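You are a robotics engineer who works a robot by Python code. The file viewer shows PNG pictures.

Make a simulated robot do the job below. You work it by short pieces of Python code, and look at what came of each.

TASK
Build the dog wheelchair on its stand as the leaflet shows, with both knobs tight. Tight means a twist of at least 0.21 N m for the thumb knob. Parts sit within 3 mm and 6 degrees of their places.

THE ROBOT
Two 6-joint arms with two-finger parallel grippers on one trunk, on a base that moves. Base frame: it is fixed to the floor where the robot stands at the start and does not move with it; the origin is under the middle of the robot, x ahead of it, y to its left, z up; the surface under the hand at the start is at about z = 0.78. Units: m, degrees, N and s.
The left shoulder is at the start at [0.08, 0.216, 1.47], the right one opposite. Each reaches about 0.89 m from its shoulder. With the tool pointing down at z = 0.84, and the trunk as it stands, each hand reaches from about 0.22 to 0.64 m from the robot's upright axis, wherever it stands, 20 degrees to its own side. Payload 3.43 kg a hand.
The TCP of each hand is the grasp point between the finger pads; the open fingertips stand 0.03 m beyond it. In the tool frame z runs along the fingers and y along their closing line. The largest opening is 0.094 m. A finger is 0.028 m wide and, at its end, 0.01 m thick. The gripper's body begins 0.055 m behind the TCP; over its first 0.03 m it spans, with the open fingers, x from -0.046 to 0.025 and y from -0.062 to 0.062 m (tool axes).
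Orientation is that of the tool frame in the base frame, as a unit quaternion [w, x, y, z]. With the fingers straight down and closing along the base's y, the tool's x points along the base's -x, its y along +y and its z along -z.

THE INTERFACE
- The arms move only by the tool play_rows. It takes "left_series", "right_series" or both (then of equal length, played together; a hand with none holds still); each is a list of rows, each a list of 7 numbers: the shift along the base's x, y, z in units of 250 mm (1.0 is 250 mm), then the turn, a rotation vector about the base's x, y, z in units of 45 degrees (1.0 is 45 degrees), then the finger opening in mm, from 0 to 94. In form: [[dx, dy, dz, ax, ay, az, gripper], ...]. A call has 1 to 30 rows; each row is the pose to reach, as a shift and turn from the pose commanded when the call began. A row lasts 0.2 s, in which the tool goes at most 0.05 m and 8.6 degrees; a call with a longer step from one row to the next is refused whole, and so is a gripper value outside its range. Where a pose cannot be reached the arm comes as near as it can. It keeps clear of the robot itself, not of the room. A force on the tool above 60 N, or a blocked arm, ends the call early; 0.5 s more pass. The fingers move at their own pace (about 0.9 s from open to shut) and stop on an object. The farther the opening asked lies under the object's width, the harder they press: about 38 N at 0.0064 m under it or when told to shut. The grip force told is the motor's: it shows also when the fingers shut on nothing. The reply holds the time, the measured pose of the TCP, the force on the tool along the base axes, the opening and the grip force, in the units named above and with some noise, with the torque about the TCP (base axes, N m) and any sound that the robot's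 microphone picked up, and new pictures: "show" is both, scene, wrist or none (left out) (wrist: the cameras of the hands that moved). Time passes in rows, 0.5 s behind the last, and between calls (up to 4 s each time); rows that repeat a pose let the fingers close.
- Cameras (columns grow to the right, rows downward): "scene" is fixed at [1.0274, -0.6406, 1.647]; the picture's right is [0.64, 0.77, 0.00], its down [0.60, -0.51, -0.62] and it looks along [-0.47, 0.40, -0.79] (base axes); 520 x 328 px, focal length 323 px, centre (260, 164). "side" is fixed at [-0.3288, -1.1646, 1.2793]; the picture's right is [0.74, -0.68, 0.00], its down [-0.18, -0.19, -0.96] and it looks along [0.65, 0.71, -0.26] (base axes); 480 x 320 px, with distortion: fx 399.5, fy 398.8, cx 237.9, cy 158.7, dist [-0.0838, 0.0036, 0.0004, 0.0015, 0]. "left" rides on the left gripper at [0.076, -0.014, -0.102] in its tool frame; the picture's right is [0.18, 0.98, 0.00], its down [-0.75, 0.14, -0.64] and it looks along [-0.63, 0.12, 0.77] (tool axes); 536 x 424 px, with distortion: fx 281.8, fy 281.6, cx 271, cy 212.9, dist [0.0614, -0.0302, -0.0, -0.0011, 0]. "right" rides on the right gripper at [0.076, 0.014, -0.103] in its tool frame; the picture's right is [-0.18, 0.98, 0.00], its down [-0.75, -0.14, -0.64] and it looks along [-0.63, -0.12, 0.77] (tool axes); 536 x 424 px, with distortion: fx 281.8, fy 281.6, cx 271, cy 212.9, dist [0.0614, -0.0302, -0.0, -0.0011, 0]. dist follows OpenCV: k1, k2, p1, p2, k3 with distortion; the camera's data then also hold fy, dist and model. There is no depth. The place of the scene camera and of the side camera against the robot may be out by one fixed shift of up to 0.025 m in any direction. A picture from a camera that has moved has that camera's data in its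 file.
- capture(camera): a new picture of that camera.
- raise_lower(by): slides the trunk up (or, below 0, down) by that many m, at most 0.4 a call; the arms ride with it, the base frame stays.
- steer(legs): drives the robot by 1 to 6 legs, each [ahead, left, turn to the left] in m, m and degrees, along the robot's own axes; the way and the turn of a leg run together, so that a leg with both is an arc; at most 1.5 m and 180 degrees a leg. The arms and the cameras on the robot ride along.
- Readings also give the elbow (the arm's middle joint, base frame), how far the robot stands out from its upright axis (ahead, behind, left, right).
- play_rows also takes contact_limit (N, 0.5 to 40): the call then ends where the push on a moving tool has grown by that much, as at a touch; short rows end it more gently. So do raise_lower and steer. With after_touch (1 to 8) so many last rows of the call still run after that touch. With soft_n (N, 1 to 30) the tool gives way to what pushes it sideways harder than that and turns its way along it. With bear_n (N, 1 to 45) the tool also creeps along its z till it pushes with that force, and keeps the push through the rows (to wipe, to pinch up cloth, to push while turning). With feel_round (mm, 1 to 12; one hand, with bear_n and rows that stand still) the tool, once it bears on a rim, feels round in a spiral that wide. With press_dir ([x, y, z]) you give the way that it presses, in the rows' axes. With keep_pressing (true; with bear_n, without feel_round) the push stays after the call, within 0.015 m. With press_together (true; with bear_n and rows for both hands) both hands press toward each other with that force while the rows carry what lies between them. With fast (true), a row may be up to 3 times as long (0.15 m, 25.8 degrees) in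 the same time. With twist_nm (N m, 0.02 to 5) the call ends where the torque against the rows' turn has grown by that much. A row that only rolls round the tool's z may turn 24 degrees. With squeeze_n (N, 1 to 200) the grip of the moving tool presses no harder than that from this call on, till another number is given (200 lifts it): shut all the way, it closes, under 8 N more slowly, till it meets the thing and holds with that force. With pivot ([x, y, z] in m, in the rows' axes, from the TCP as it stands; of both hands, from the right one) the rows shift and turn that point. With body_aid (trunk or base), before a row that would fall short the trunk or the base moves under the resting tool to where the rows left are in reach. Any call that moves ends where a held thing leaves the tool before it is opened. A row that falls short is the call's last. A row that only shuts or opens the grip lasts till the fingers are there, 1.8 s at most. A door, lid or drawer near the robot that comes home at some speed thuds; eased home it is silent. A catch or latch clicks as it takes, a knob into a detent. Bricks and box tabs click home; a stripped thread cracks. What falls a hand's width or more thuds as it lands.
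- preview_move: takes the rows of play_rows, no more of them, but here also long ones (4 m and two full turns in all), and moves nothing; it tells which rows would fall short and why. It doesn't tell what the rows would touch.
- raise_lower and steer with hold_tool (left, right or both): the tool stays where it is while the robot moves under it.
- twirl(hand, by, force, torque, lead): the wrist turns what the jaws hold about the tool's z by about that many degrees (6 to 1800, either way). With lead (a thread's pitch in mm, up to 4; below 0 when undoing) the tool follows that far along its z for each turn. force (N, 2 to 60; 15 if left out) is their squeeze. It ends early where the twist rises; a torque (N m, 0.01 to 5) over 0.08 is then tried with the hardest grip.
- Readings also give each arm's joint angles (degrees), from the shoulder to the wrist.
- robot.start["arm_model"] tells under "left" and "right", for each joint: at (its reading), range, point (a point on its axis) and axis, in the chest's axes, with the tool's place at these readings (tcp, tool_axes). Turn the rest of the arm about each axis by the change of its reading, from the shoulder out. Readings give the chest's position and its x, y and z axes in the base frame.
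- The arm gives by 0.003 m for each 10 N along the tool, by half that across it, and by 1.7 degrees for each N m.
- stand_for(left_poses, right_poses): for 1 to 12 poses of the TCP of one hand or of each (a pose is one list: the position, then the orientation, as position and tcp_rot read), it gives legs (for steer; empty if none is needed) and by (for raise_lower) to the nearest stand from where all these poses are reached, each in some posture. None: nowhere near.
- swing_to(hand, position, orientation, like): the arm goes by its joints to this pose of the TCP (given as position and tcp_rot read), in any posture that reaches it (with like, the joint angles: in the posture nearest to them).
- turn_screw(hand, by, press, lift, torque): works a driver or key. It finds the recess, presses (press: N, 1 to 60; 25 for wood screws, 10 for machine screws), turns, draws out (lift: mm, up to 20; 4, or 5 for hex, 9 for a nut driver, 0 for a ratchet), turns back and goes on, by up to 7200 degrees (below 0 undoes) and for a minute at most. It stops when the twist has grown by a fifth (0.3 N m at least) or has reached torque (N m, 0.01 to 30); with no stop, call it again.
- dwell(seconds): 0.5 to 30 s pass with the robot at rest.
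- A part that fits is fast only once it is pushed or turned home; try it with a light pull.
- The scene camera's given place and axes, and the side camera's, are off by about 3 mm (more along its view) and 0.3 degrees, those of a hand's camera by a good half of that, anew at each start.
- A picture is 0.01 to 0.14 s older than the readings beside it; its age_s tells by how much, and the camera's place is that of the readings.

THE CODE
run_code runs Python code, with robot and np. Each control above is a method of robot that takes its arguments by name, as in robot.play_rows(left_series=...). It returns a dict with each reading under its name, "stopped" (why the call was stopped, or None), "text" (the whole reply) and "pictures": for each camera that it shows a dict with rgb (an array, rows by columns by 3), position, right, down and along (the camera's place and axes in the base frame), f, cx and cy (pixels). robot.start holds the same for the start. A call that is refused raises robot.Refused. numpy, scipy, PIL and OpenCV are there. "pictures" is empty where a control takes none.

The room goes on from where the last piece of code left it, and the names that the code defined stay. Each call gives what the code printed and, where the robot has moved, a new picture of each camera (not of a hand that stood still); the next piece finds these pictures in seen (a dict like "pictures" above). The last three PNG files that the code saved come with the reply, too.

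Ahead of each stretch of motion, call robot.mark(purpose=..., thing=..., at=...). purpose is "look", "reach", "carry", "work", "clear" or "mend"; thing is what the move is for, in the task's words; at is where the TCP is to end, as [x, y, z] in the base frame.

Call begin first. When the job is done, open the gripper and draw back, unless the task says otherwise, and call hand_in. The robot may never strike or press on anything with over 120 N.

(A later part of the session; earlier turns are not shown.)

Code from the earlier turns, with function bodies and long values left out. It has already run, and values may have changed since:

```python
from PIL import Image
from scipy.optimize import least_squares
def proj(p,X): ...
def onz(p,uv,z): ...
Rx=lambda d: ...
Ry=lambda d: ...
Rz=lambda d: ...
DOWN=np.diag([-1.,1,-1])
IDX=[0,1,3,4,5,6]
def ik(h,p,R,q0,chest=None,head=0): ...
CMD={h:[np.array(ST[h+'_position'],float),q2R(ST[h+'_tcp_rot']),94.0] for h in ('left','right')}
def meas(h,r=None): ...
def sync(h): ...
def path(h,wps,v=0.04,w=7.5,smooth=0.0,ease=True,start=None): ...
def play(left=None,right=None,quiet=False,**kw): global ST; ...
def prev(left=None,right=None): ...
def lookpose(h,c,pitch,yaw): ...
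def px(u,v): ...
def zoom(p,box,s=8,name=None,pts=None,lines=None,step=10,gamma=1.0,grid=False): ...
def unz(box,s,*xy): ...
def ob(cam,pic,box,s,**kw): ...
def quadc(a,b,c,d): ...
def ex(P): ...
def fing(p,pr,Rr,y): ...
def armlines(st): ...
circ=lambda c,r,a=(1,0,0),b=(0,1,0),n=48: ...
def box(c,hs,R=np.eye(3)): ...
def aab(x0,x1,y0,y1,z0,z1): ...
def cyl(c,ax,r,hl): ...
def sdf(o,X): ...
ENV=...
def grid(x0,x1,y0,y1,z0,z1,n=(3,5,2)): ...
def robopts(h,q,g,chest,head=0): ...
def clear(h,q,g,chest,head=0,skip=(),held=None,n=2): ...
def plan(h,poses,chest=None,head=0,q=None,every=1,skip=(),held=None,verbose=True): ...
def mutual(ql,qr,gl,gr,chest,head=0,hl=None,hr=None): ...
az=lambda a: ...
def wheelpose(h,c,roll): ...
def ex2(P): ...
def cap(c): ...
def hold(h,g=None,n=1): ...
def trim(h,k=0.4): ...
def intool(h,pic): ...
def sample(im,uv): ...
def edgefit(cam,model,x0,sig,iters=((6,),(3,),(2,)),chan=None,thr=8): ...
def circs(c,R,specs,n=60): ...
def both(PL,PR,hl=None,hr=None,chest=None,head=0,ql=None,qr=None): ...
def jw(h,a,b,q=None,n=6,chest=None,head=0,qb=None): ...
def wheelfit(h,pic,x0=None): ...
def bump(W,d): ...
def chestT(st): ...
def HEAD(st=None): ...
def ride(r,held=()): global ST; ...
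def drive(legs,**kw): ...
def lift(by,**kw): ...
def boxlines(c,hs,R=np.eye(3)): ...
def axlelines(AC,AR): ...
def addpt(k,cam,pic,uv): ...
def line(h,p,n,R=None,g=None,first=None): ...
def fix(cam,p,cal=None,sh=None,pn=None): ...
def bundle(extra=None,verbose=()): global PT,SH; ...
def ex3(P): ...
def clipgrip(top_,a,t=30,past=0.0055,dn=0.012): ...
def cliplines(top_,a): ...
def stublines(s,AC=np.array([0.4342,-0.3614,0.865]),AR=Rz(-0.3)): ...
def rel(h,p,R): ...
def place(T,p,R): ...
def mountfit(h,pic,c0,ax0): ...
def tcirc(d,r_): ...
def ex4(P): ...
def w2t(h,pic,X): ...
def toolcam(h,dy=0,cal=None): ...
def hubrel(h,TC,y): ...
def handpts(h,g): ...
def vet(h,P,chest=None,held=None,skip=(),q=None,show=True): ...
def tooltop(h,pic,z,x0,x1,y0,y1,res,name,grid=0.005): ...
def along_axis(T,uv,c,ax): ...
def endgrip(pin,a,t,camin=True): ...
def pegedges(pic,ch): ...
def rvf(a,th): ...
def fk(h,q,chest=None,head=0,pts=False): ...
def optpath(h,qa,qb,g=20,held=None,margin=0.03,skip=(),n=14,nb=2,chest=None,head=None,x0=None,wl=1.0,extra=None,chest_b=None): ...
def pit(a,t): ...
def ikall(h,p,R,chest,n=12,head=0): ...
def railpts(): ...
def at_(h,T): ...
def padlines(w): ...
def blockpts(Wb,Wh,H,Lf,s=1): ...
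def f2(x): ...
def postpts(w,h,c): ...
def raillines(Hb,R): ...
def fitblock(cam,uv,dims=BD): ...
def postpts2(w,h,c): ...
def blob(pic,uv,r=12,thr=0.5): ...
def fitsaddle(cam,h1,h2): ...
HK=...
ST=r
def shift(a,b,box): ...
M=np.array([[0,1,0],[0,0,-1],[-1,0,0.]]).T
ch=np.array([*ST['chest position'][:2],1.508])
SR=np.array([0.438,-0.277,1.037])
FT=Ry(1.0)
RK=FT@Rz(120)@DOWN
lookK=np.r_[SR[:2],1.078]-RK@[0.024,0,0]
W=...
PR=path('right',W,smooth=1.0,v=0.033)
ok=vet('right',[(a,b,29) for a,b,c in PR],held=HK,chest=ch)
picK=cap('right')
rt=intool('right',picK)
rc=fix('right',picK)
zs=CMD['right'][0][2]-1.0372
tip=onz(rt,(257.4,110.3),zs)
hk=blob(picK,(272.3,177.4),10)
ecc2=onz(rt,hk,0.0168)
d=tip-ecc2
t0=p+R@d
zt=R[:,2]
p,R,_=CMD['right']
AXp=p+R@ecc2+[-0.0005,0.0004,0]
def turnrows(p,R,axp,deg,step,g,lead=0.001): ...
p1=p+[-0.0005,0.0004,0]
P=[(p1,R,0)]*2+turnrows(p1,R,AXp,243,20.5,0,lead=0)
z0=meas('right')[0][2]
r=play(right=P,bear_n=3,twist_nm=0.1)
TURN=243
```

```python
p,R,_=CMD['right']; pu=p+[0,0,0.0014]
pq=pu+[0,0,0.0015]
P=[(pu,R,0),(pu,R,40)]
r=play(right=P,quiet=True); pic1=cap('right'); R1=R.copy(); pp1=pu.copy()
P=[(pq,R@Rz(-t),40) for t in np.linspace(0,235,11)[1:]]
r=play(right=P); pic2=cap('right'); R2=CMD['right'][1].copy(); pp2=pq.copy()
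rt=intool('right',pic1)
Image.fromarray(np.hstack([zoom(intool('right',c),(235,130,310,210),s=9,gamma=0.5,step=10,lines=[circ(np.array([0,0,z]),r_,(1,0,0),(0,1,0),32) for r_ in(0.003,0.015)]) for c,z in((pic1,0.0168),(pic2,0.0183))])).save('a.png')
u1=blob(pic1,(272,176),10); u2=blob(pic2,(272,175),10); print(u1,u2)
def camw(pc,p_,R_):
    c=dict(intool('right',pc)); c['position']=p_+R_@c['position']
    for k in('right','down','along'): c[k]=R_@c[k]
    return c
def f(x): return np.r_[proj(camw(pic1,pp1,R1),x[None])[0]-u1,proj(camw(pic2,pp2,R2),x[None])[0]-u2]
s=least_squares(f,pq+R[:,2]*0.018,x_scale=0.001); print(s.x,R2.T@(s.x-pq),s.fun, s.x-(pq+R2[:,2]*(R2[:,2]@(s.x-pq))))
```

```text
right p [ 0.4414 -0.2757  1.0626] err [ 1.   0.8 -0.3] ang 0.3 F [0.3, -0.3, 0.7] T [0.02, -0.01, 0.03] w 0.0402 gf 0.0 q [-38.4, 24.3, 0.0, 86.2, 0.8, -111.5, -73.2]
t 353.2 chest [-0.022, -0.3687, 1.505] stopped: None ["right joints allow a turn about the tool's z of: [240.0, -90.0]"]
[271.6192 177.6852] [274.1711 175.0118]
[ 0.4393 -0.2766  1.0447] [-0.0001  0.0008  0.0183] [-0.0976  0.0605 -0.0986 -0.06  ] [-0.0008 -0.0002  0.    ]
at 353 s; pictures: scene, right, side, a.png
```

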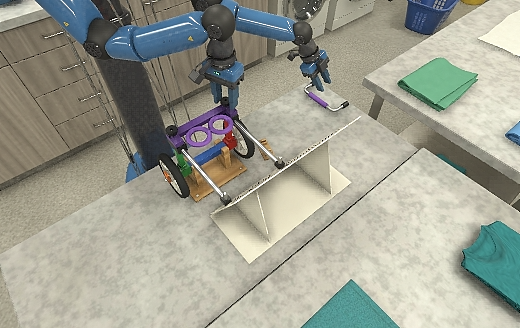

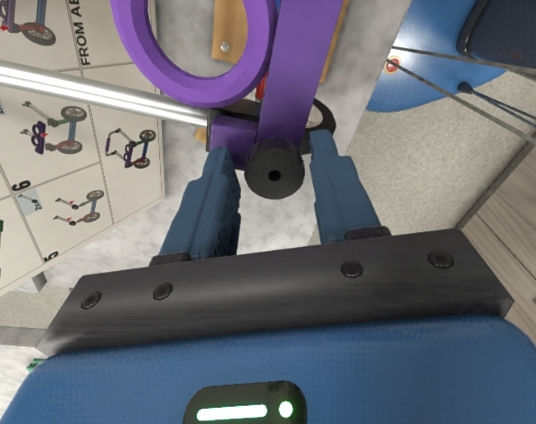

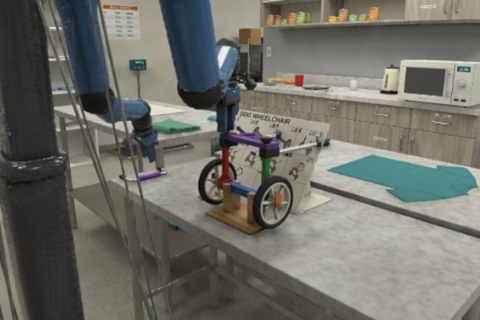

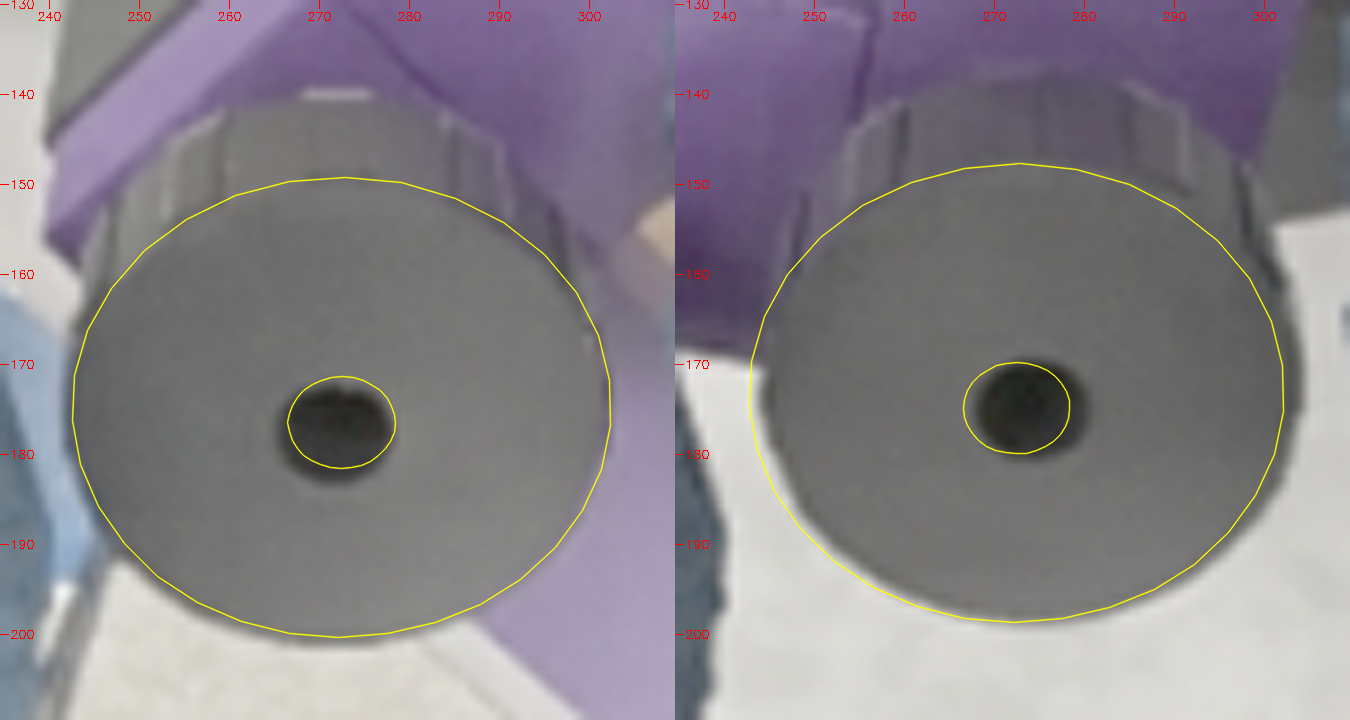

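```python
def heard(r): return [l for l in r['text'].split('\n') if 'heard' in l]
p,R,_=CMD['right']; pc_=p+[-0.0009,-0.0002,0]
P=[(pc_,R@Rz(-t),40) for t in np.linspace(0,90,5)[1:]]
P+=[(pc_,P[-1][1],0)]
r=play(right=P,quiet=True); print('grip',ST['right_ft_force'],ST['right_wrist_torque'],ST['right_grip_width'])
p,R,_=CMD['right']
P=turnrows(p,R,p,325,23.5,0)
r=play(right=P,twist_nm=0.1); TURN+=325; print(heard(r),TURN)
```

```text
grip [0.7, -0.7, -0.5] [-0.07, 0.02, 0.01] 0.0283
right p [ 0.4395 -0.2775  1.0619] err [-0.  -0.8 -0.1] ang 0.2 F [0.5, -1.2, 0.8] T [-0.11, 0.05, 0.02] w 0.0283 gf 37.7 q [-38.6, 24.0, 0.0, 86.6, 0.6, -111.4, 161.9]
t 358.7 chest [-0.0219, -0.3687, 1.505] stopped: None ["right joints allow a turn about the tool's z of: [10.0, -330.0]"]
[] 568
at 359 s; pictures: scene, right, side
```

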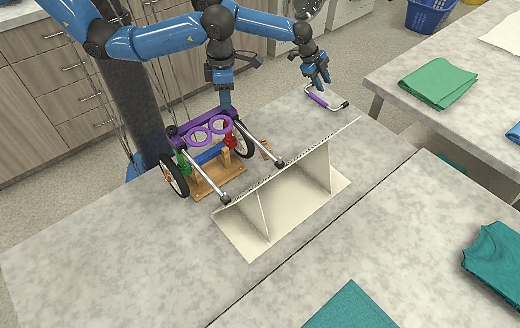

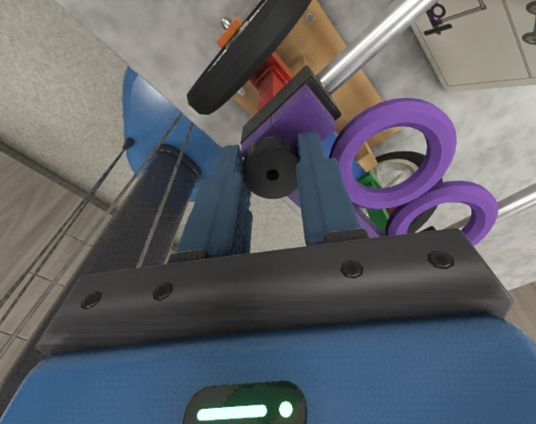

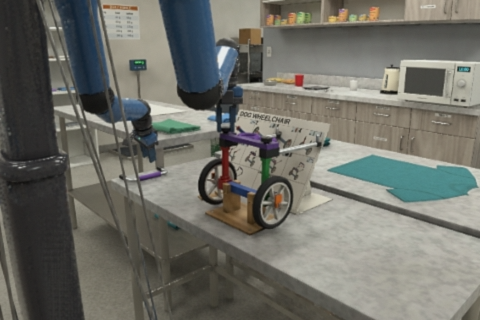

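```python
def stroke(deg=325,shift=(0,0,0),tw=0.1,back=325):
    global TURN
    p,R,_=CMD['right']; p=p+shift
    P=[(CMD['right'][0],R,39)]+[(p,R@Rz(-t),39) for t in np.linspace(0,back,int(np.ceil(back/23.5))+1)[1:]]
    P+=[(p,P[-1][1],0)]
    r=play(right=P,quiet=True); h_=heard(r); print('grip',ST['right_ft_force'],ST['right_wrist_torque'],ST['right_grip_width'],h_)
    p,R,_=CMD['right']; q7=ST['right_joint angles'][6]
    r=play(right=turnrows(p,R,p,deg,23.5,0),twist_nm=tw); TURN+=ST['right_joint angles'][6]-q7; print(heard(r),TURN)
    return r['stopped'] or h_ or heard(r)
if not stroke(shift=(0.0001,-0.00015,0)): stroke()
```

```text
grip [0.2, 0.2, -0.2] [0.0, 0.0, 0.06] 0.0288 []
right p [ 0.44   -0.2764  1.0602] err [ 0.4  0.4 -0.9] ang 0.5 F [-1.5, 1.2, 1.6] T [-0.03, 0.08, -0.04] w 0.0288 gf 37.5 q [-38.5, 24.1, 0.0, 86.4, 0.8, -111.4, 162.2]
t 366.3 chest [-0.022, -0.3686, 1.505] stopped: None ["right joints allow a turn about the tool's z of: [10.0, -330.0]"]
[] 893.4
grip [-0.2, 0.9, -0.4] [0.02, 0.02, 0.01] 0.0288 []
right p [ 0.4393 -0.2773  1.0587] err [-0.3 -0.5 -1.5] ang 0.1 F [0.1, 0.5, 0.1] T [-0.01, 0.04, -0.06] w 0.0288 gf 37.6 q [-38.5, 23.9, 0.0, 86.5, 0.7, -111.2, 162.1]
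t 374.7 chest [-0.0214, -0.3685, 1.5049] stopped: None ["right joints allow a turn about the tool's z of: [10.0, -330.0]"]
[] 1218.6999999999998
at 375 s; pictures: scene, side
```

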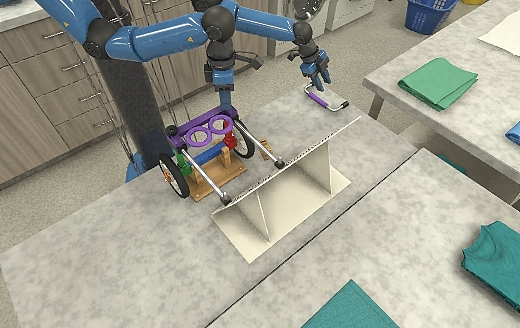

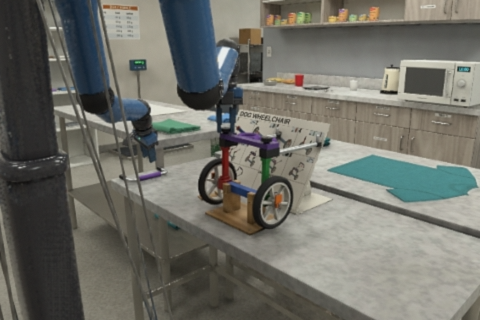

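```python
p,R,_=CMD['right']; back=325
P=[(p,R,39)]+[(p+[0,0,0.0003],R@Rz(-t),39) for t in np.linspace(0,back,15)[1:]]
P+=[(P[-1][0],P[-1][1],0)]
r=play(right=P,quiet=True); print('grip',ST['right_ft_force'],ST['right_wrist_torque'],ST['right_grip_width'],heard(r))
p,R,_=CMD['right']; q7=ST['right_joint angles'][6]; pG,RG=p.copy(),R.copy()
r=play(right=turnrows(p,R,p,280,10,0),twist_nm=0.12); print(heard(r),TURN+ST['right_joint angles'][6]-q7)
```

```text
grip [0.7, -0.6, 1.1] [-0.01, 0.02, -0.01] 0.0283 []
right p [ 0.4401 -0.277   1.061 ] err [ 0.5 -0.2  1.3] ang 60.0 F [0.2, -0.6, 0.9] T [-0.01, 0.02, -0.07] w 0.028 gf 38.0 q [-38.5, 24.0, 0.0, 86.6, 0.8, -111.3, 56.7]
t 385.9 chest [-0.0219, -0.3688, 1.505] stopped: stopped in row 23 (right hand): the torque grew by the amount asked; the commanded pose is now the measured one ["right joints allow a turn about the tool's z of: [110.0, -220.0]", 'stopped in row 23 (right hand): the torque grew by the amount asked; the commanded pose is now the measured one']
[] 1438.6999999999998
at 386 s; pictures: scene, right, side
```

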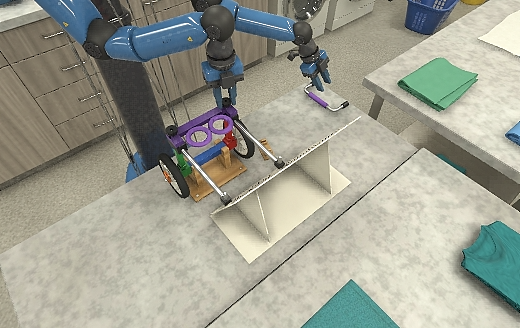

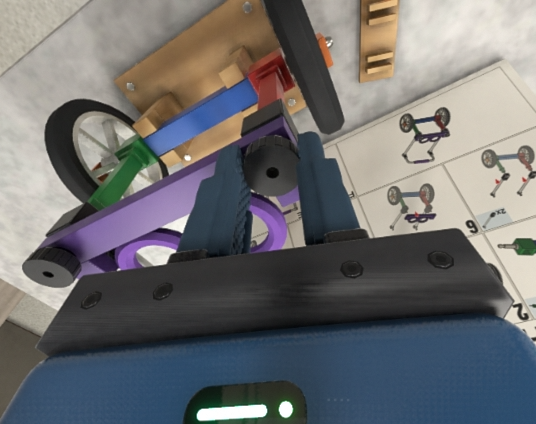

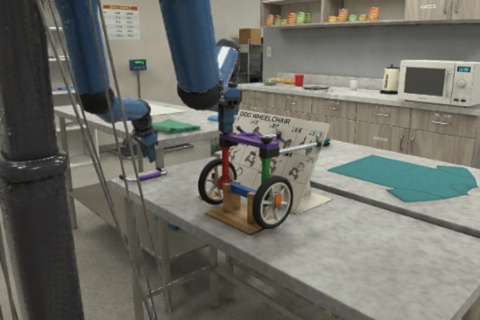

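```python
for k,(deg,stp) in enumerate([(40,4),(12,3),(9,3),(9,3),(6,2),(6,2),(6,2),(6,2)]):
    p,R,_=CMD['right']
    r=play(right=turnrows(p,R,p,deg,stp,0),twist_nm=0.42 if k==0 else 0.15,quiet=True)
    print(ST['right_joint angles'][6],ST['right_wrist_torque'],ST['right_ft_force'],r['stopped'],heard(r))
    if r['stopped'] or ST['right_wrist_torque'][2]>=0.29 or heard(r): break
```

```text
96.6 [-0.06, -0.02, 0.07] [0.0, -1.5, 4.8] None []
108.2 [-0.04, -0.01, 0.2] [0.6, -0.6, 2.9] None []
117.4 [-0.04, -0.01, 0.23] [0.4, -0.2, 2.3] None []
126.0 [-0.04, 0.03, 0.24] [0.1, -0.2, 2.5] None []
132.1 [-0.04, 0.02, 0.26] [0.1, -0.7, 2.5] None []
138.2 [0.0, 0.0, 0.19] [-0.1, 0.3, 2.3] None []
144.3 [-0.02, 0.07, 0.27] [-0.3, -1.2, 2.9] None []
150.1 [0.0, 0.03, 0.28] [-0.7, -0.6, 3.0] None []
at 396 s; pictures: scene, right, side
```

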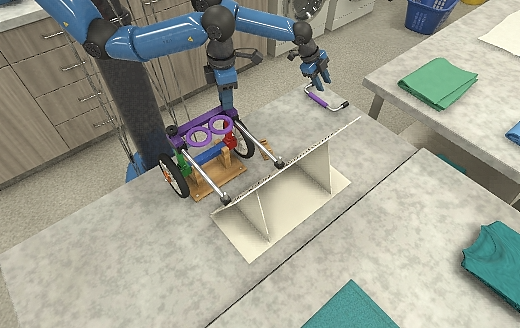

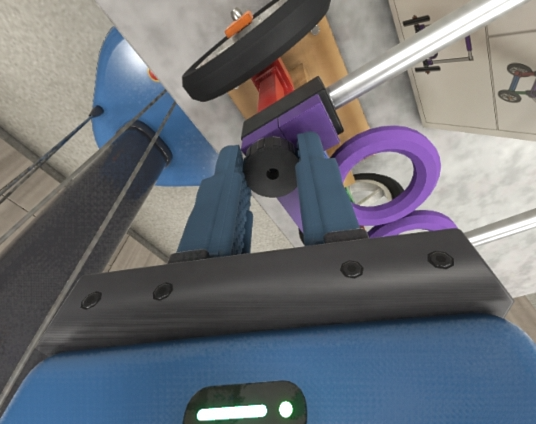

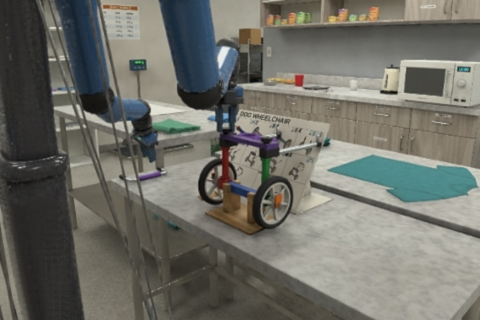

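```python
p,R,_=CMD['right']
r=play(right=turnrows(p,R,p,9,3,0,lead=0),twist_nm=0.15,quiet=True); print(ST['right_joint angles'][6],ST['right_wrist_torque'],ST['right_ft_force'],r['stopped'],heard(r))
p,R,_=CMD['right']; Rb=R@Rz(-0.8)
robot.mark(purpose='clear',thing='second knob',at=list(p+[0,0,0.02]))
r=play(right=[(p+[0,0,0.0012],Rb,0),(p+[0,0,0.0012],Rb,44)]); print(heard(r))
ENV['knobR']=cyl([0.439,-0.277,1.034],[0,0,1],0.015,0.009)
sd=fix('side',cap('side')); sc=fix('scene',cap('scene'))
FR=Rz(-0.3)@Ry(1.2); A0=np.array([0.4345,-0.3618,0.865])
Ls=sum([raillines(A0+FR@[0,s*0.085,0.121],FR) for s in(1,-1)],[])
zoom(sd,(210,115,330,165),s=12,gamma=0.6,step=10,lines=Ls,name='a.png')
zoom(sc,(205,140,300,215),s=14,gamma=0.6,step=10,lines=Ls,name='b.png');
```

```text
159.1 [-0.08, 0.04, 0.29] [-0.2, -0.5, 2.8] None []
right p [ 0.4399 -0.2769  1.0612] err [-0.2  0.1 -0.7] ang 0.3 F [-0.2, -0.9, -0.9] T [0.0, -0.02, 0.01] w 0.044 gf 0.1 q [-38.5, 24.0, 0.0, 86.5, 0.7, -111.4, 158.8]
t 398.1 chest [-0.02, -0.3684, 1.505] stopped: None ["right joints allow a turn about the tool's z of: [10.0, -330.0]"]
[]
at 398 s; pictures: scene, right, side, a.png, b.png
```

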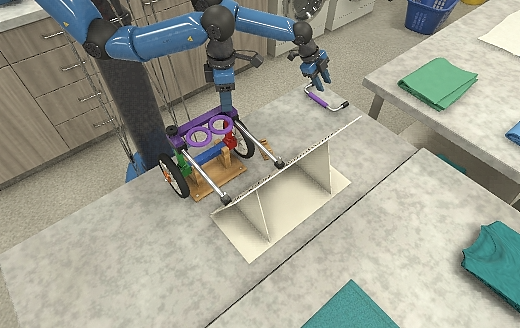

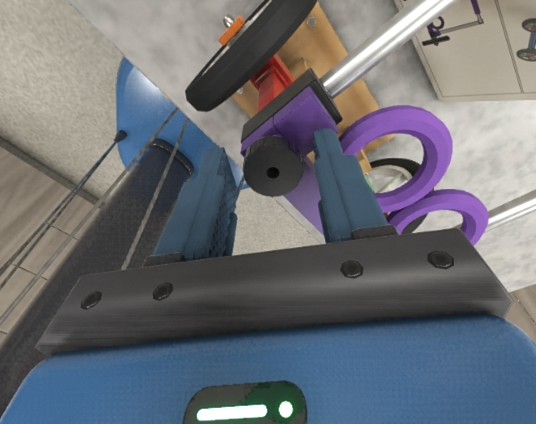

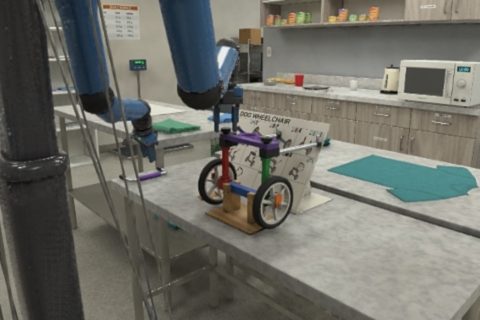

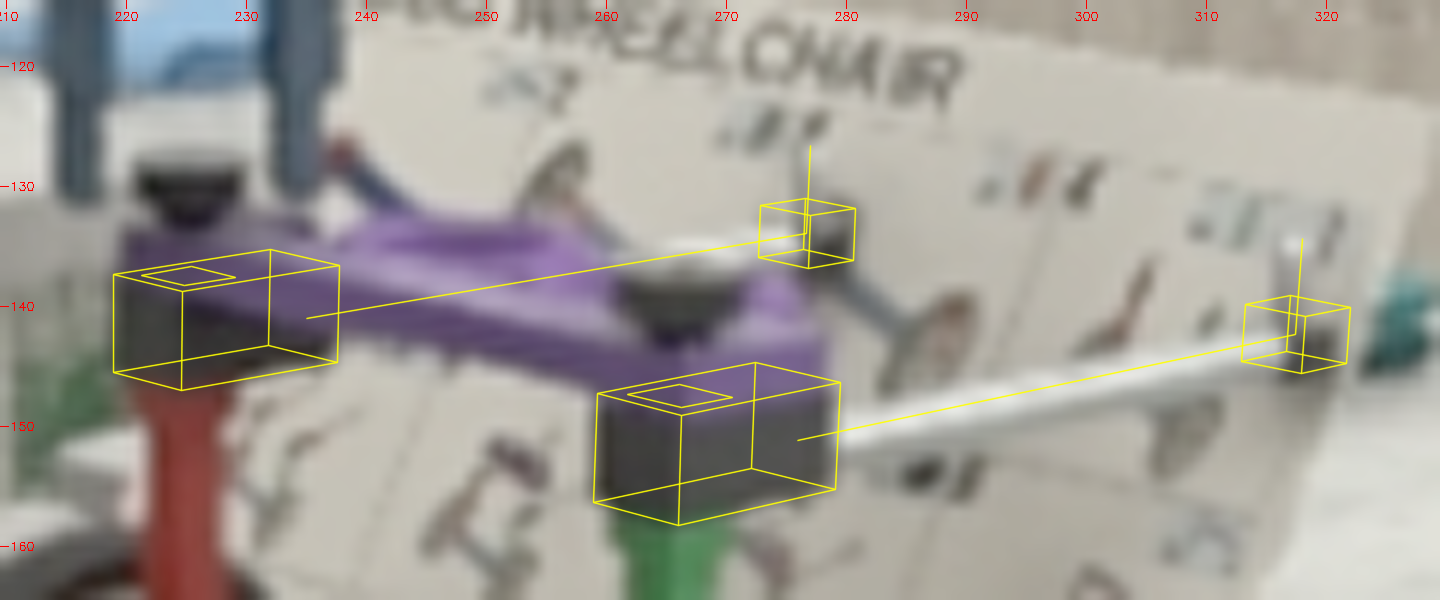

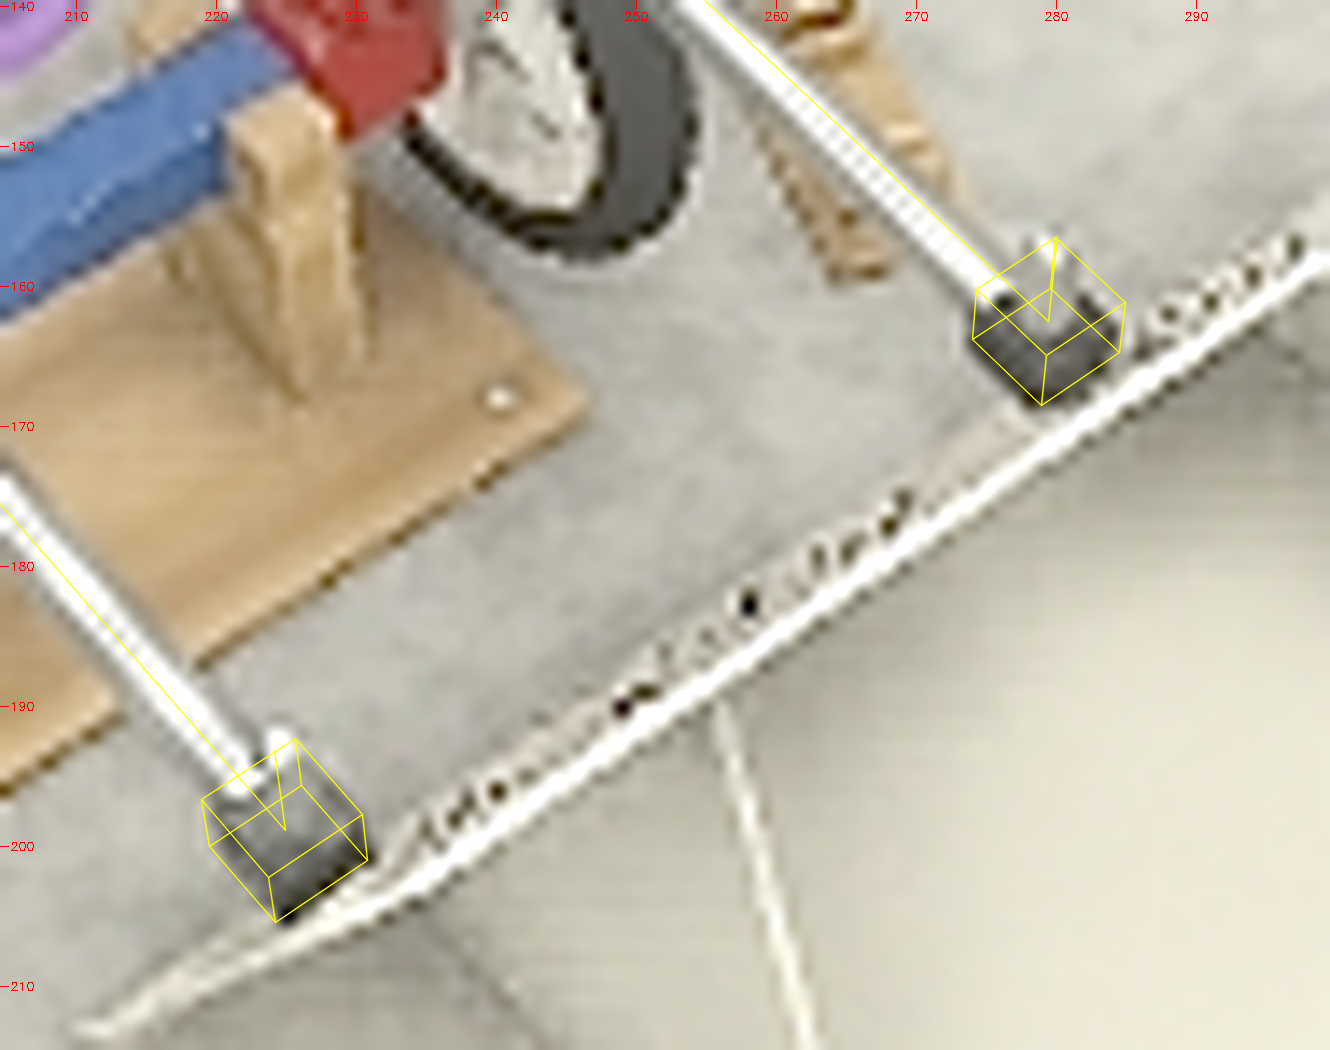

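```python
ch=np.array(ST['chest position'])
PINS=[A0+FR@[0.23,s*0.085,0.121+0.034] for s in(1,-1)]; print(PINS)
ENV['rail1']=aab(0.421,0.678,-0.29,-0.264,0.979,1.0); ENV['rail2']=aab(0.421,0.678,-0.461,-0.435,0.979,1.0)
ENV['pin1']=cyl([*PINS[0][:2],1.003],[0,0,1],0.005,0.013); ENV['pin2']=cyl([*PINS[1][:2],1.003],[0,0,1],0.005,0.013)
# yoke frame: origin bar centre, y along bar (left when mounted), -z along legs
YT=(np.array([0.418,0.1595,0.790]),Rz(-0.3)@Rx(-1.3)@M.T)
def yokepts():
    P=[[0.01*np.cos(t),y,0.01*np.sin(t)] for y in np.linspace(-0.05,0.05,5) for t in np.arange(4)*np.pi/2]
    P+=[[r_*np.cos(t),s*0.085+r_*np.sin(t),z] for s in(1,-1) for z,r_ in((0,0.006),(-0.025,0.006),(-0.047,0.0088),(-0.062,0.0088),(-0.0765,0.0088)) for t in np.arange(4)*np.pi/2]
    return np.array(P)
YP=yokepts(); print(YT[1])
YFin=(A0+FR@[0.23,0,0.121+0.0135+0.0765],FR)
for phi in(6,8,10):
    Rg=Rz(-0.3)@Rx(phi)@DOWN; e=(0.009-0.024*np.sin(np.radians(phi)))/np.cos(np.radians(phi)); pg=YT[0]+[-0.02,0,0]-Rg[:,2]*(0.03-e)
    q,er=ik('left',pg,Rg,[36,25,0,36,-12,-55,-29],ch,HEAD()); TY=(Rg.T@(YT[0]-pg),Rg.T@YT[1]); o=[]
    for dz in(0,0.032):
        pf,Rf=place(TY,YFin[0]+[0,0,dz],YFin[1]); qf,ef=ik('left',pf,Rf,[-29,14,0,75,-68,-30,161],ch,HEAD()); o.append((np.round(pf,3),np.round(qf[IDX]),round(ef),clear('left',qf,19,ch,HEAD(),n=2)))
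    print(phi,round(e,4),np.round(q[IDX]),round(er),o)
for pt,a_,t_ in(((0.62,-0.55,1.03),80,45),((0.62,-0.56,1.04),75,40),((0.60,-0.56,1.04),70,45),((0.63,-0.56,1.05),85,35)):
    q,er=ik('right',np.array(pt),pit(a_,t_),[10,30,0,70,40,-100,-80],ch,HEAD()); cam=camw(pic1,np.array(pt),pit(a_,t_))
    print(pt,a_,t_,np.round(q[IDX]),round(er),clear('right',q,80,ch,HEAD(),n=1),mutual(qf,q,19,80,ch,HEAD()),np.round(proj(cam,np.array(PINS+[x+[0,0,0.04] for x in PINS]))).tolist())
```

```text
[array([ 0.6681, -0.278 ,  1.0151]), array([ 0.6672, -0.448 ,  1.0151])]
[[-0.0001  1.     -0.0052]
 [-0.0227 -0.0052 -0.9997]
 [-0.9997  0.      0.0227]]
6 0.0065 [ 40.  22.  43.  -5. -61. -38.] 0 [(array([ 0.646, -0.383,  1.075]), array([-31.,  15.,  71., -79., -31., 172.]), 2, [(10, 'rings', 'body'), (36, 'rail2', 'body')]), (array([ 0.646, -0.383,  1.107]), array([-31.,  15.,  77., -71., -32., 163.]), 0, [(37, 'rings', 'body'), (56, 'leaflet', 'finger')])]
8 0.0057 [ 39.  21.  45.  -7. -61. -37.] 0 [(array([ 0.645, -0.383,  1.076]), array([-31.,  15.,  72., -74., -31., 168.]), 0, [(11, 'rings', 'body'), (37, 'rail2', 'body')]), (array([ 0.645, -0.383,  1.108]), array([-31.,  15.,  78., -65., -33., 157.]), 0, [(41, 'rings', 'body'), (57, 'leaflet', 'finger')])]
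10 0.0049 [ 39.  20.  47.  -9. -61. -35.] 0 [(array([ 0.644, -0.383,  1.077]), array([-31.,  15.,  73., -68., -32., 162.]), 0, [(15, 'rings', 'body'), (39, 'rail2', 'body')]), (array([ 0.644, -0.383,  1.109]), array([-31.,  15.,  80., -60., -35., 152.]), 0, [(46, 'rings', 'body'), (58, 'leaflet', 'finger')])]
(0.62, -0.55, 1.03) 80 45 [ 12.  33.  55.  45. -90. -92.] 0 [(53, 'rail2', 'finger')] (74, 'body', 'body') [[295.0, 213.0], [253.0, 202.0], [299.0, 241.0], [259.0, 249.0]]
(0.62, -0.56, 1.04) 75 40 [ 11.  31.  63.  40. -91. -85.] 0 [(63, 'rail2', 'finger')] (72, 'body', 'body') [[315.0, 221.0], [269.0, 202.0], [320.0, 249.0], [275.0, 247.0]]
(0.6, -0.56, 1.04) 70 45 [ 13.  24.  71.  45. -89. -81.] 0 [(60, 'rail2', 'finger')] (70, 'body', 'body') [[317.0, 204.0], [260.0, 193.0], [321.0, 231.0], [266.0, 236.0]]
(0.63, -0.56, 1.05) 85 35 [ 10.  37.  56.  35. -95. -92.] 0 [(74, 'rail2', 'finger')] (76, 'body', 'body') [[290.0, 235.0], [257.0, 204.0], [293.0, 263.0], [261.0, 248.0]]
at 398 s; pictures: none, as the robot has not moved
```

```python
phi=10; Rg=Rz(-0.3)@Rx(phi)@DOWN; e=0.0049; pg=YT[0]+[-0.02,0,0]-Rg[:,2]*(0.03-e)
TY=(Rg.T@(YT[0]-pg),Rg.T@YT[1]); pf,Rf=place(TY,YFin[0]+[0,0,0.03],YFin[1]); qf,_=ik('left',pf,Rf,[-29,14,0,75,-68,-30,161],ch,HEAD())
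pf0,_=place(TY,*YFin); qf0,_=ik('left',pf0,Rf,qf,ch,HEAD())
for pt,a_,t_ in(((0.61,-0.56,1.06),72,75),((0.62,-0.57,1.05),72,78),((0.62,-0.58,1.06),75,75),((0.63,-0.58,1.06),78,76)):
    R_=pit(a_,t_)@Rz(180); q,er=ik('right',np.array(pt),R_,[20,30,0,70,60,-80,90],ch,HEAD()); cam=camw(pic1,np.array(pt),R_)
    print(pt,a_,t_,np.round(q[IDX]),round(er),clear('right',q,80,ch,HEAD(),n=1),mutual(qf,q,19,80,ch,HEAD()),mutual(qf0,q,19,80,ch,HEAD()),np.round(proj(cam,np.array(PINS+[x+[0,0,0.04] for x in PINS]))).tolist())
```

```text
(0.61, -0.56, 1.06) 72 75 [ 19.  29.  50.  75. -88.  80.] 0 [(71, 'rail2', 'finger')] (70, 'body', 'finger') (48, 'body', 'finger') [[240.0, 32.0], [298.0, 109.0], [229.0, -10.0], [292.0, 59.0]]
(0.62, -0.57, 1.05) 72 78 [ 20.  36.  35.  78. -88.  71.] 0 [(75, 'rail2', 'finger')] (85, 'body', 'finger') (64, 'body', 'finger') [[231.0, 37.0], [282.0, 105.0], [220.0, -4.0], [274.0, 54.0]]
(0.62, -0.58, 1.06) 75 75 [ 20.  37.  36.  74. -91.  73.] 0 [(90, 'rail2', 'finger')] (85, 'body', 'finger') (67, 'body', 'finger') [[240.0, 25.0], [287.0, 99.0], [230.0, -17.0], [279.0, 51.0]]
(0.63, -0.58, 1.06) 78 76 [ 20.  49.  12.  74. -90.  61.] 2 [(92, 'rail2', 'finger')] (87, 'body', 'finger') (71, 'body', 'finger') [[246.0, 29.0], [284.0, 105.0], [237.0, -12.0], [277.0, 57.0]]
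at 398 s; pictures: none, as the robot has not moved
```

```python
best=[]
for x_ in(0.59,0.61,0.63):
  for y_ in(-0.53,-0.55):
    for z_ in(1.0,1.02,1.04):
      for a_,t_ in((70,72),(70,82),(62,80)):
        pt=np.array([x_,y_,z_]); R_=pit(a_,t_)@Rz(180); q,er=ik('right',pt,R_,[20,30,0,50,75,-88,80],ch,HEAD())
        if er>0.5 or q[3]<25: continue
        uv=proj(camw(pic1,pt,R_),np.array(PINS+[x+[0,0,0.02] for x in PINS])); c_=clear('right',q,70,ch,HEAD(),n=1)[0][0]; m_=mutual(qf0,q,19,70,ch,HEAD())[0]
        if c_>=35 and m_>=40: best.append((round(uv[2,1]),pt.tolist(),a_,t_,np.round(q[IDX]).tolist(),c_,m_,np.round(uv).tolist()))
for b in sorted(best,reverse=True)[:6]: print(b)
```

```text
(42, [0.63, -0.53, 1.04], 70, 82, [15.0, 37.0, 27.0, 85.0, -82.0, 65.0], 35, 56, [[226.0, 63.0], [284.0, 133.0], [220.0, 42.0], [280.0, 107.0]])
(39, [0.63, -0.55, 1.04], 62, 80, [17.0, 28.0, 45.0, 83.0, -77.0, 75.0], 49, 65, [[187.0, 59.0], [254.0, 120.0], [179.0, 39.0], [248.0, 95.0]])
(37, [0.61, -0.53, 1.04], 70, 82, [16.0, 30.0, 41.0, 84.0, -84.0, 71.0], 35, 49, [[242.0, 57.0], [309.0, 123.0], [237.0, 37.0], [307.0, 97.0]])
(32, [0.61, -0.55, 1.04], 70, 82, [18.0, 32.0, 37.0, 83.0, -85.0, 69.0], 52, 58, [[237.0, 52.0], [298.0, 112.0], [232.0, 32.0], [295.0, 86.0]])
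(32, [0.61, -0.55, 1.04], 62, 80, [18.0, 23.0, 53.0, 83.0, -78.0, 78.0], 49, 57, [[203.0, 52.0], [276.0, 109.0], [196.0, 32.0], [272.0, 84.0]])
(31, [0.59, -0.53, 1.04], 70, 82, [17.0, 25.0, 49.0, 83.0, -85.0, 75.0], 35, 45, [[259.0, 51.0], [333.0, 113.0], [255.0, 31.0], [333.0, 87.0]])
at 398 s; pictures: none, as the robot has not moved
```

```python
obs=(np.array([0.625,-0.542,1.036]),pit(66,82)@Rz(180),60)
p,R,_=CMD['right']
a=(p+[0.003,0,0.018],R,44); a2=(p+[0.05,-0.04,0.032],R@Rz(-8),44)
qa,_=ik('right',a2[0],a2[1],ST['right_joint angles'],ch,HEAD()); qb,e_=ik('right',obs[0],obs[1],[16,33,0,35,84,-80,70],ch,HEAD()); print(qa,qb,e_)
W=optpath('right',qa,qb,g=55,margin=0.04,n=12,x0=[[10,0,10,0,0,0],[0]*6])
W=[(w[0],w[1],44+16*(i+1)/len(W)) for i,w in enumerate(W)]
for w in W: print(np.round(w[0],3))
PR=[(p+[0,0,0.009],R,44)]+path('right',[a,a2]+W,start=(p+[0,0,0.009],R,44),smooth=0.4,w=8)
preL=(pg-Rg[:,2]*0.04,Rg,30)
PL=path('left',[preL],v=0.012,w=3); PL=hold('left',n=len(PR)-len(PL))+PL
ok=vet('right',PR,skip=('knobR',))&vet('left',PL); both(PL,PR,head=HEAD()); print(len(PR))
r=prev(left=PL,right=PR)
```

```text
[ -31.4685   28.2327    0.       85.7791    0.6601 -114.8744  144.0071] [ 16.7063  31.7064   0.      36.5624  85.2264 -80.2005  69.2166] 4.613840491518543e-13
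opt cost 37 min clear [24 39 42 43 43 41 40 41 44 40 43 40 44] [ 7. -1. 11.  4. -2.  1. -1. -2.  6. -2.  3.  1.]
[ 0.51  -0.332  1.096]
[ 0.528 -0.349  1.099]
[ 0.544 -0.367  1.1  ]
[ 0.557 -0.387  1.098]
[ 0.568 -0.408  1.093]
[ 0.577 -0.428  1.087]
[ 0.584 -0.449  1.081]
[ 0.592 -0.469  1.075]
[ 0.6   -0.487  1.068]
[ 0.608 -0.505  1.06 ]
[ 0.617 -0.523  1.049]
[ 0.625 -0.542  1.036]
right rows 16 ikerr 0.0 j6 -115 dq 9 q [ 17.  32.  37.  85. -80.  69.] 14:rings/fi 16:studR/fi 32:studR/fi 37:rings/fi 41:rings/fi 43:rings/fi 43:rings/fi 41:rings/fi 40:rings/fi 41:rings/fi 43:rings/fi 41:pin2/fi 40:pin2/fi 40:rail2/fi 40:rail2/fi 43:rail2/fi
left rows 16 ikerr 0.0 j6 -71 dq 2 q [ 38.  15.  62.  -8. -71. -36.] 46:yoke/fi 46:yoke/fi 46:yoke/fi 46:yoke/fi 46:yoke/fi 46:yoke/fi 46:yoke/fi 44:yoke/fi 41:yoke/fi 38:yoke/fi 35:yoke/fi 33:yoke/fi 30:yoke/fi 27:yoke/fi 25:yoke/fi 24:yoke/fi
mutual (232, 'fore', 'body', 0) end (321, 'upper', 'upper', 15)
16
every row is in reach
at 398 s; pictures: scene, side
```

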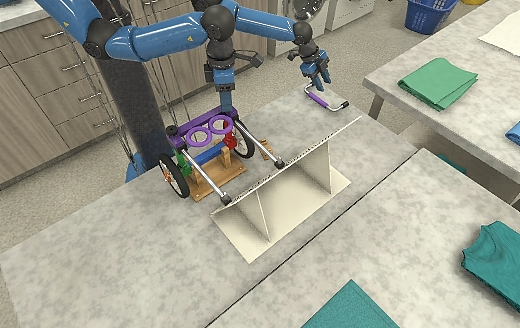

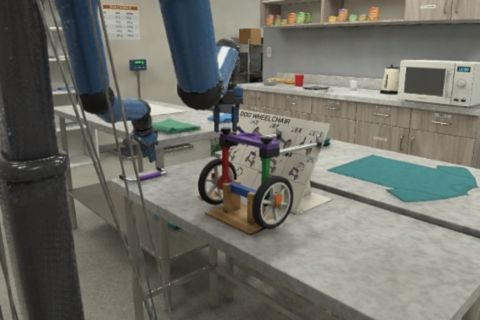

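```python
robot.mark(purpose='reach',thing='yoke',at=list(pg))
r=play(left=PL,right=PR); trim('left'); trim('right'); print(heard(r))
picP=cap('right'); rc=fix('right',picP); picY2=cap('left'); lc=fix('left',picY2)
def yokelines(P,R):
    L=[np.array([P+R@x for x in([0,-0.085,-0.0765],[0,-0.085,0],[0,0.085,0],[0,0.085,-0.0765])])]
    L+=[circ(P+R@[0,s*0.085,z],0.0085,R[:,0],R[:,1],24) for s in(1,-1) for z in(-0.0455,-0.0765)]+[circ(P+R@[0,s*0.05,0],0.01,R[:,0],R[:,2],24) for s in(1,-1)]
    return L
zoom(lc,(200,0,450,260),s=4,name='a.png',gamma=0.7,step=20,lines=yokelines(*YT))
Ls=sum([raillines(A0+FR@[0,s*0.085,0.121],FR)[-1:] for s in(1,-1)],[])
zoom(rc,(180,20,330,160),s=8,name='b.png',gamma=0.7,step=10,lines=Ls);
```

```text
left p [0.399  0.1485 0.8547] err [1.1 0.3 0.6] ang 0.3 F [0.1, 0.2, 1.3] T [-0.02, 0.06, -0.02] w 0.03 gf 0.1 q [37.7, 15.3, 0.0, 61.3, -8.5, -70.7, -35.9]
right p [ 0.6246 -0.5433  1.0346] err [-0.4 -1.3 -1.4] ang 0.3 F [-0.2, 0.3, -0.1] T [0.02, 0.0, -0.01] w 0.06 gf 0.1 q [16.7, 32.2, 0.0, 35.5, 85.2, -80.1, 68.5]
t 402.5 chest [-0.02, -0.3684, 1.505] stopped: None ["left joints allow a turn about the tool's z of: [130.0, -200.0]", "right joints allow a turn about the tool's z of: [100.0, -240.0]"]
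[]
at 403 s; pictures: scene, right, left, side, a.png, b.png
```

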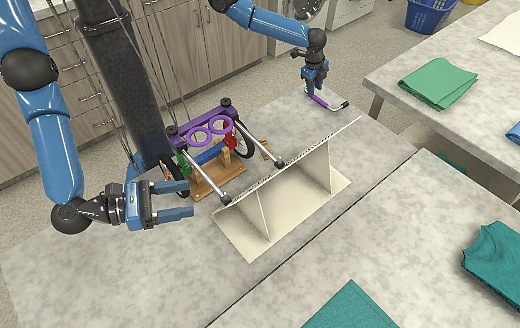

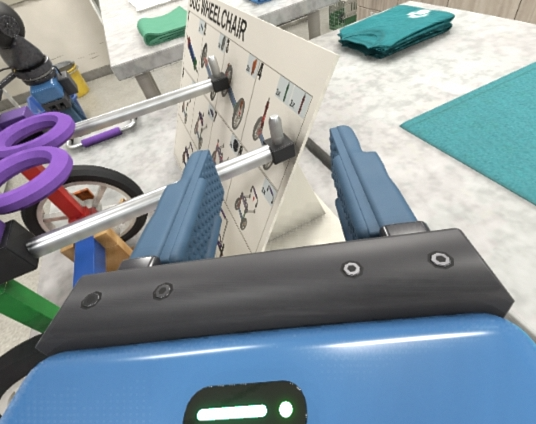

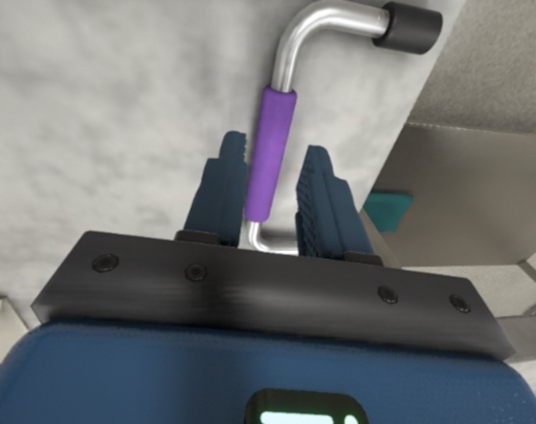

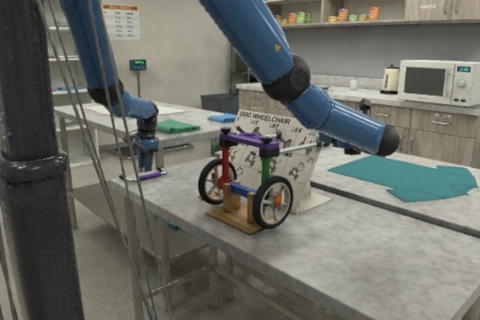

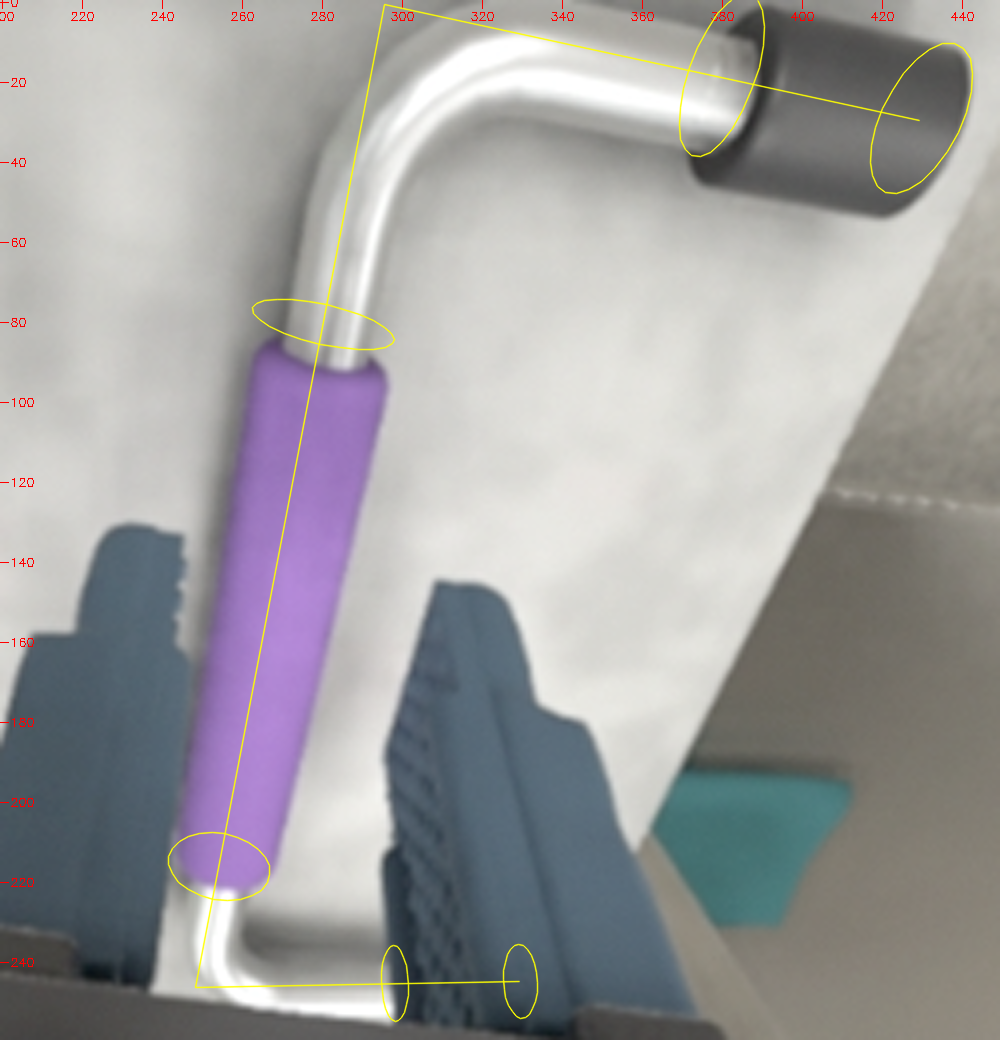

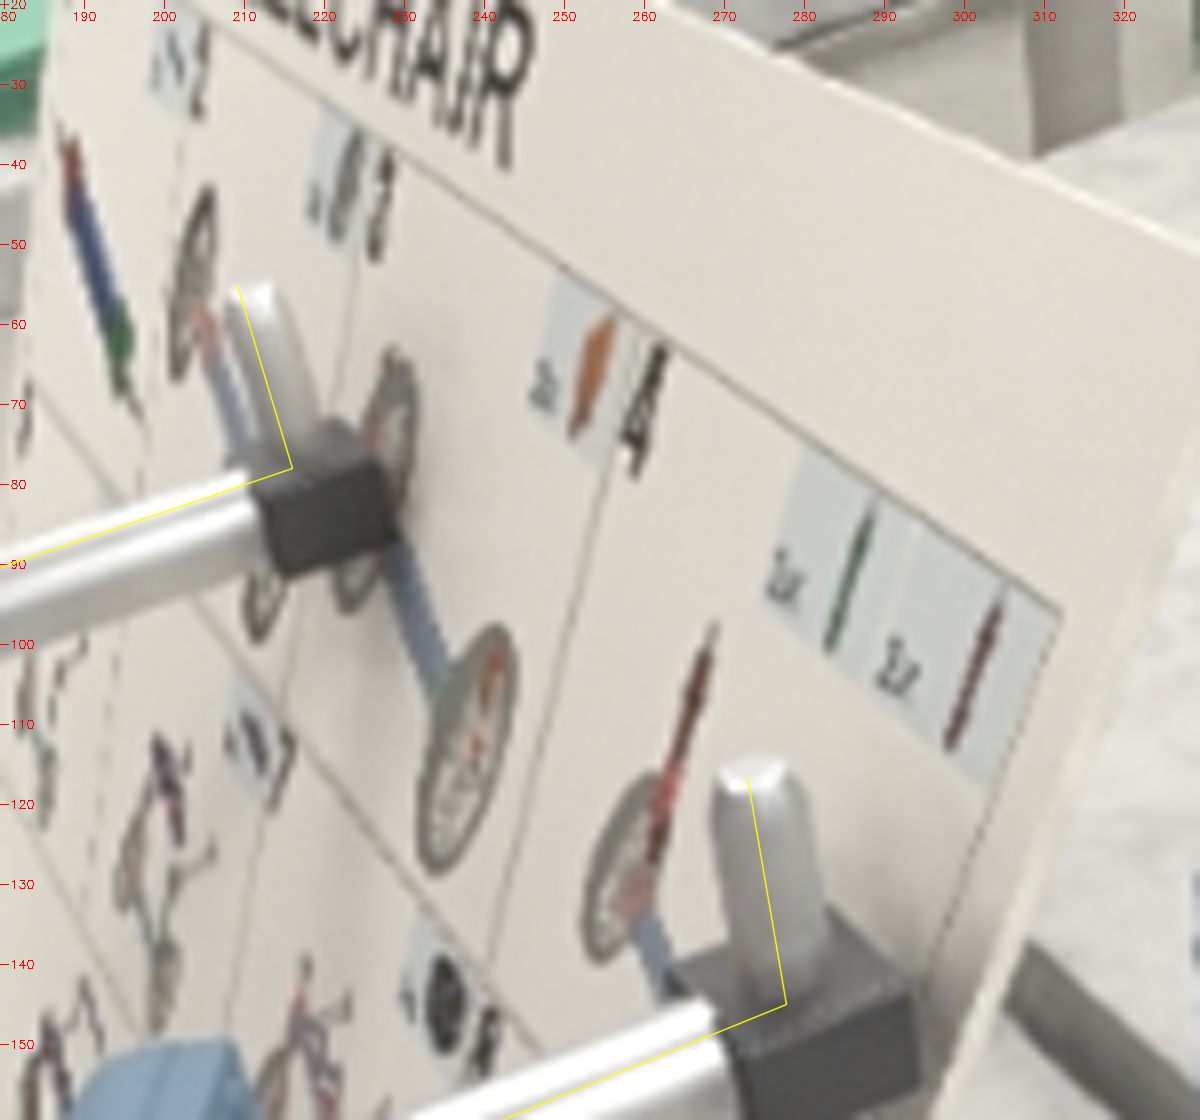

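```python
p,R,_=CMD['left']; g=p+R[:,2]*0.0400
PL=path('left',[(p+R[:,2]*0.02,R,28),(g,R,27)],v=0.012,smooth=0.5)+[(g,R,0)]
r=play(left=PL); trim('left')
picY3=cap('left'); lt=intool('left',picY3)
YT=(np.array([0.4205,0.1595,0.7895]),Rz(-0.3)@M.T); TY=rel('left',*YT); print(TY)
def yokelines(P,R):
    L=[np.array([P+R@x for x in([0,-0.085,-0.0765],[0,-0.085,0],[0,0.085,0],[0,0.085,-0.0765])])]
    L+=[circ(P+R@[0,s*0.085,z],0.0095,R[:,0],R[:,1],24) for s in(1,-1) for z in(-0.047,-0.0765)]+[circ(P+R@[0,s*0.047,0],0.0095,R[:,0],R[:,2],24) for s in(1,-1)]
    return L
zoom(lt,(220,0,500,260),s=4,name='a.png',gamma=0.7,step=20,lines=yokelines(*TY));
```

```text
left p [0.3982 0.1539 0.8151] err [-0.1 -1.4  0.1] ang 0.2 F [-0.7, -1.0, 0.6] T [0.01, 0.03, -0.02] w 0.0184 gf 38.0 q [38.4, 20.0, 0.0, 46.5, -9.2, -60.7, -34.9]
t 404.4 chest [-0.0202, -0.3687, 1.505] stopped: None ["left joints allow a turn about the tool's z of: [130.0, -200.0]"]
(array([-0.0223,  0.0004,  0.0259]), array([[-0.0029, -1.    , -0.0007],
       [-0.1747,  0.0012, -0.9846],
       [ 0.9846, -0.0028, -0.1747]]))
at 404 s; pictures: scene, left, side, a.png
```

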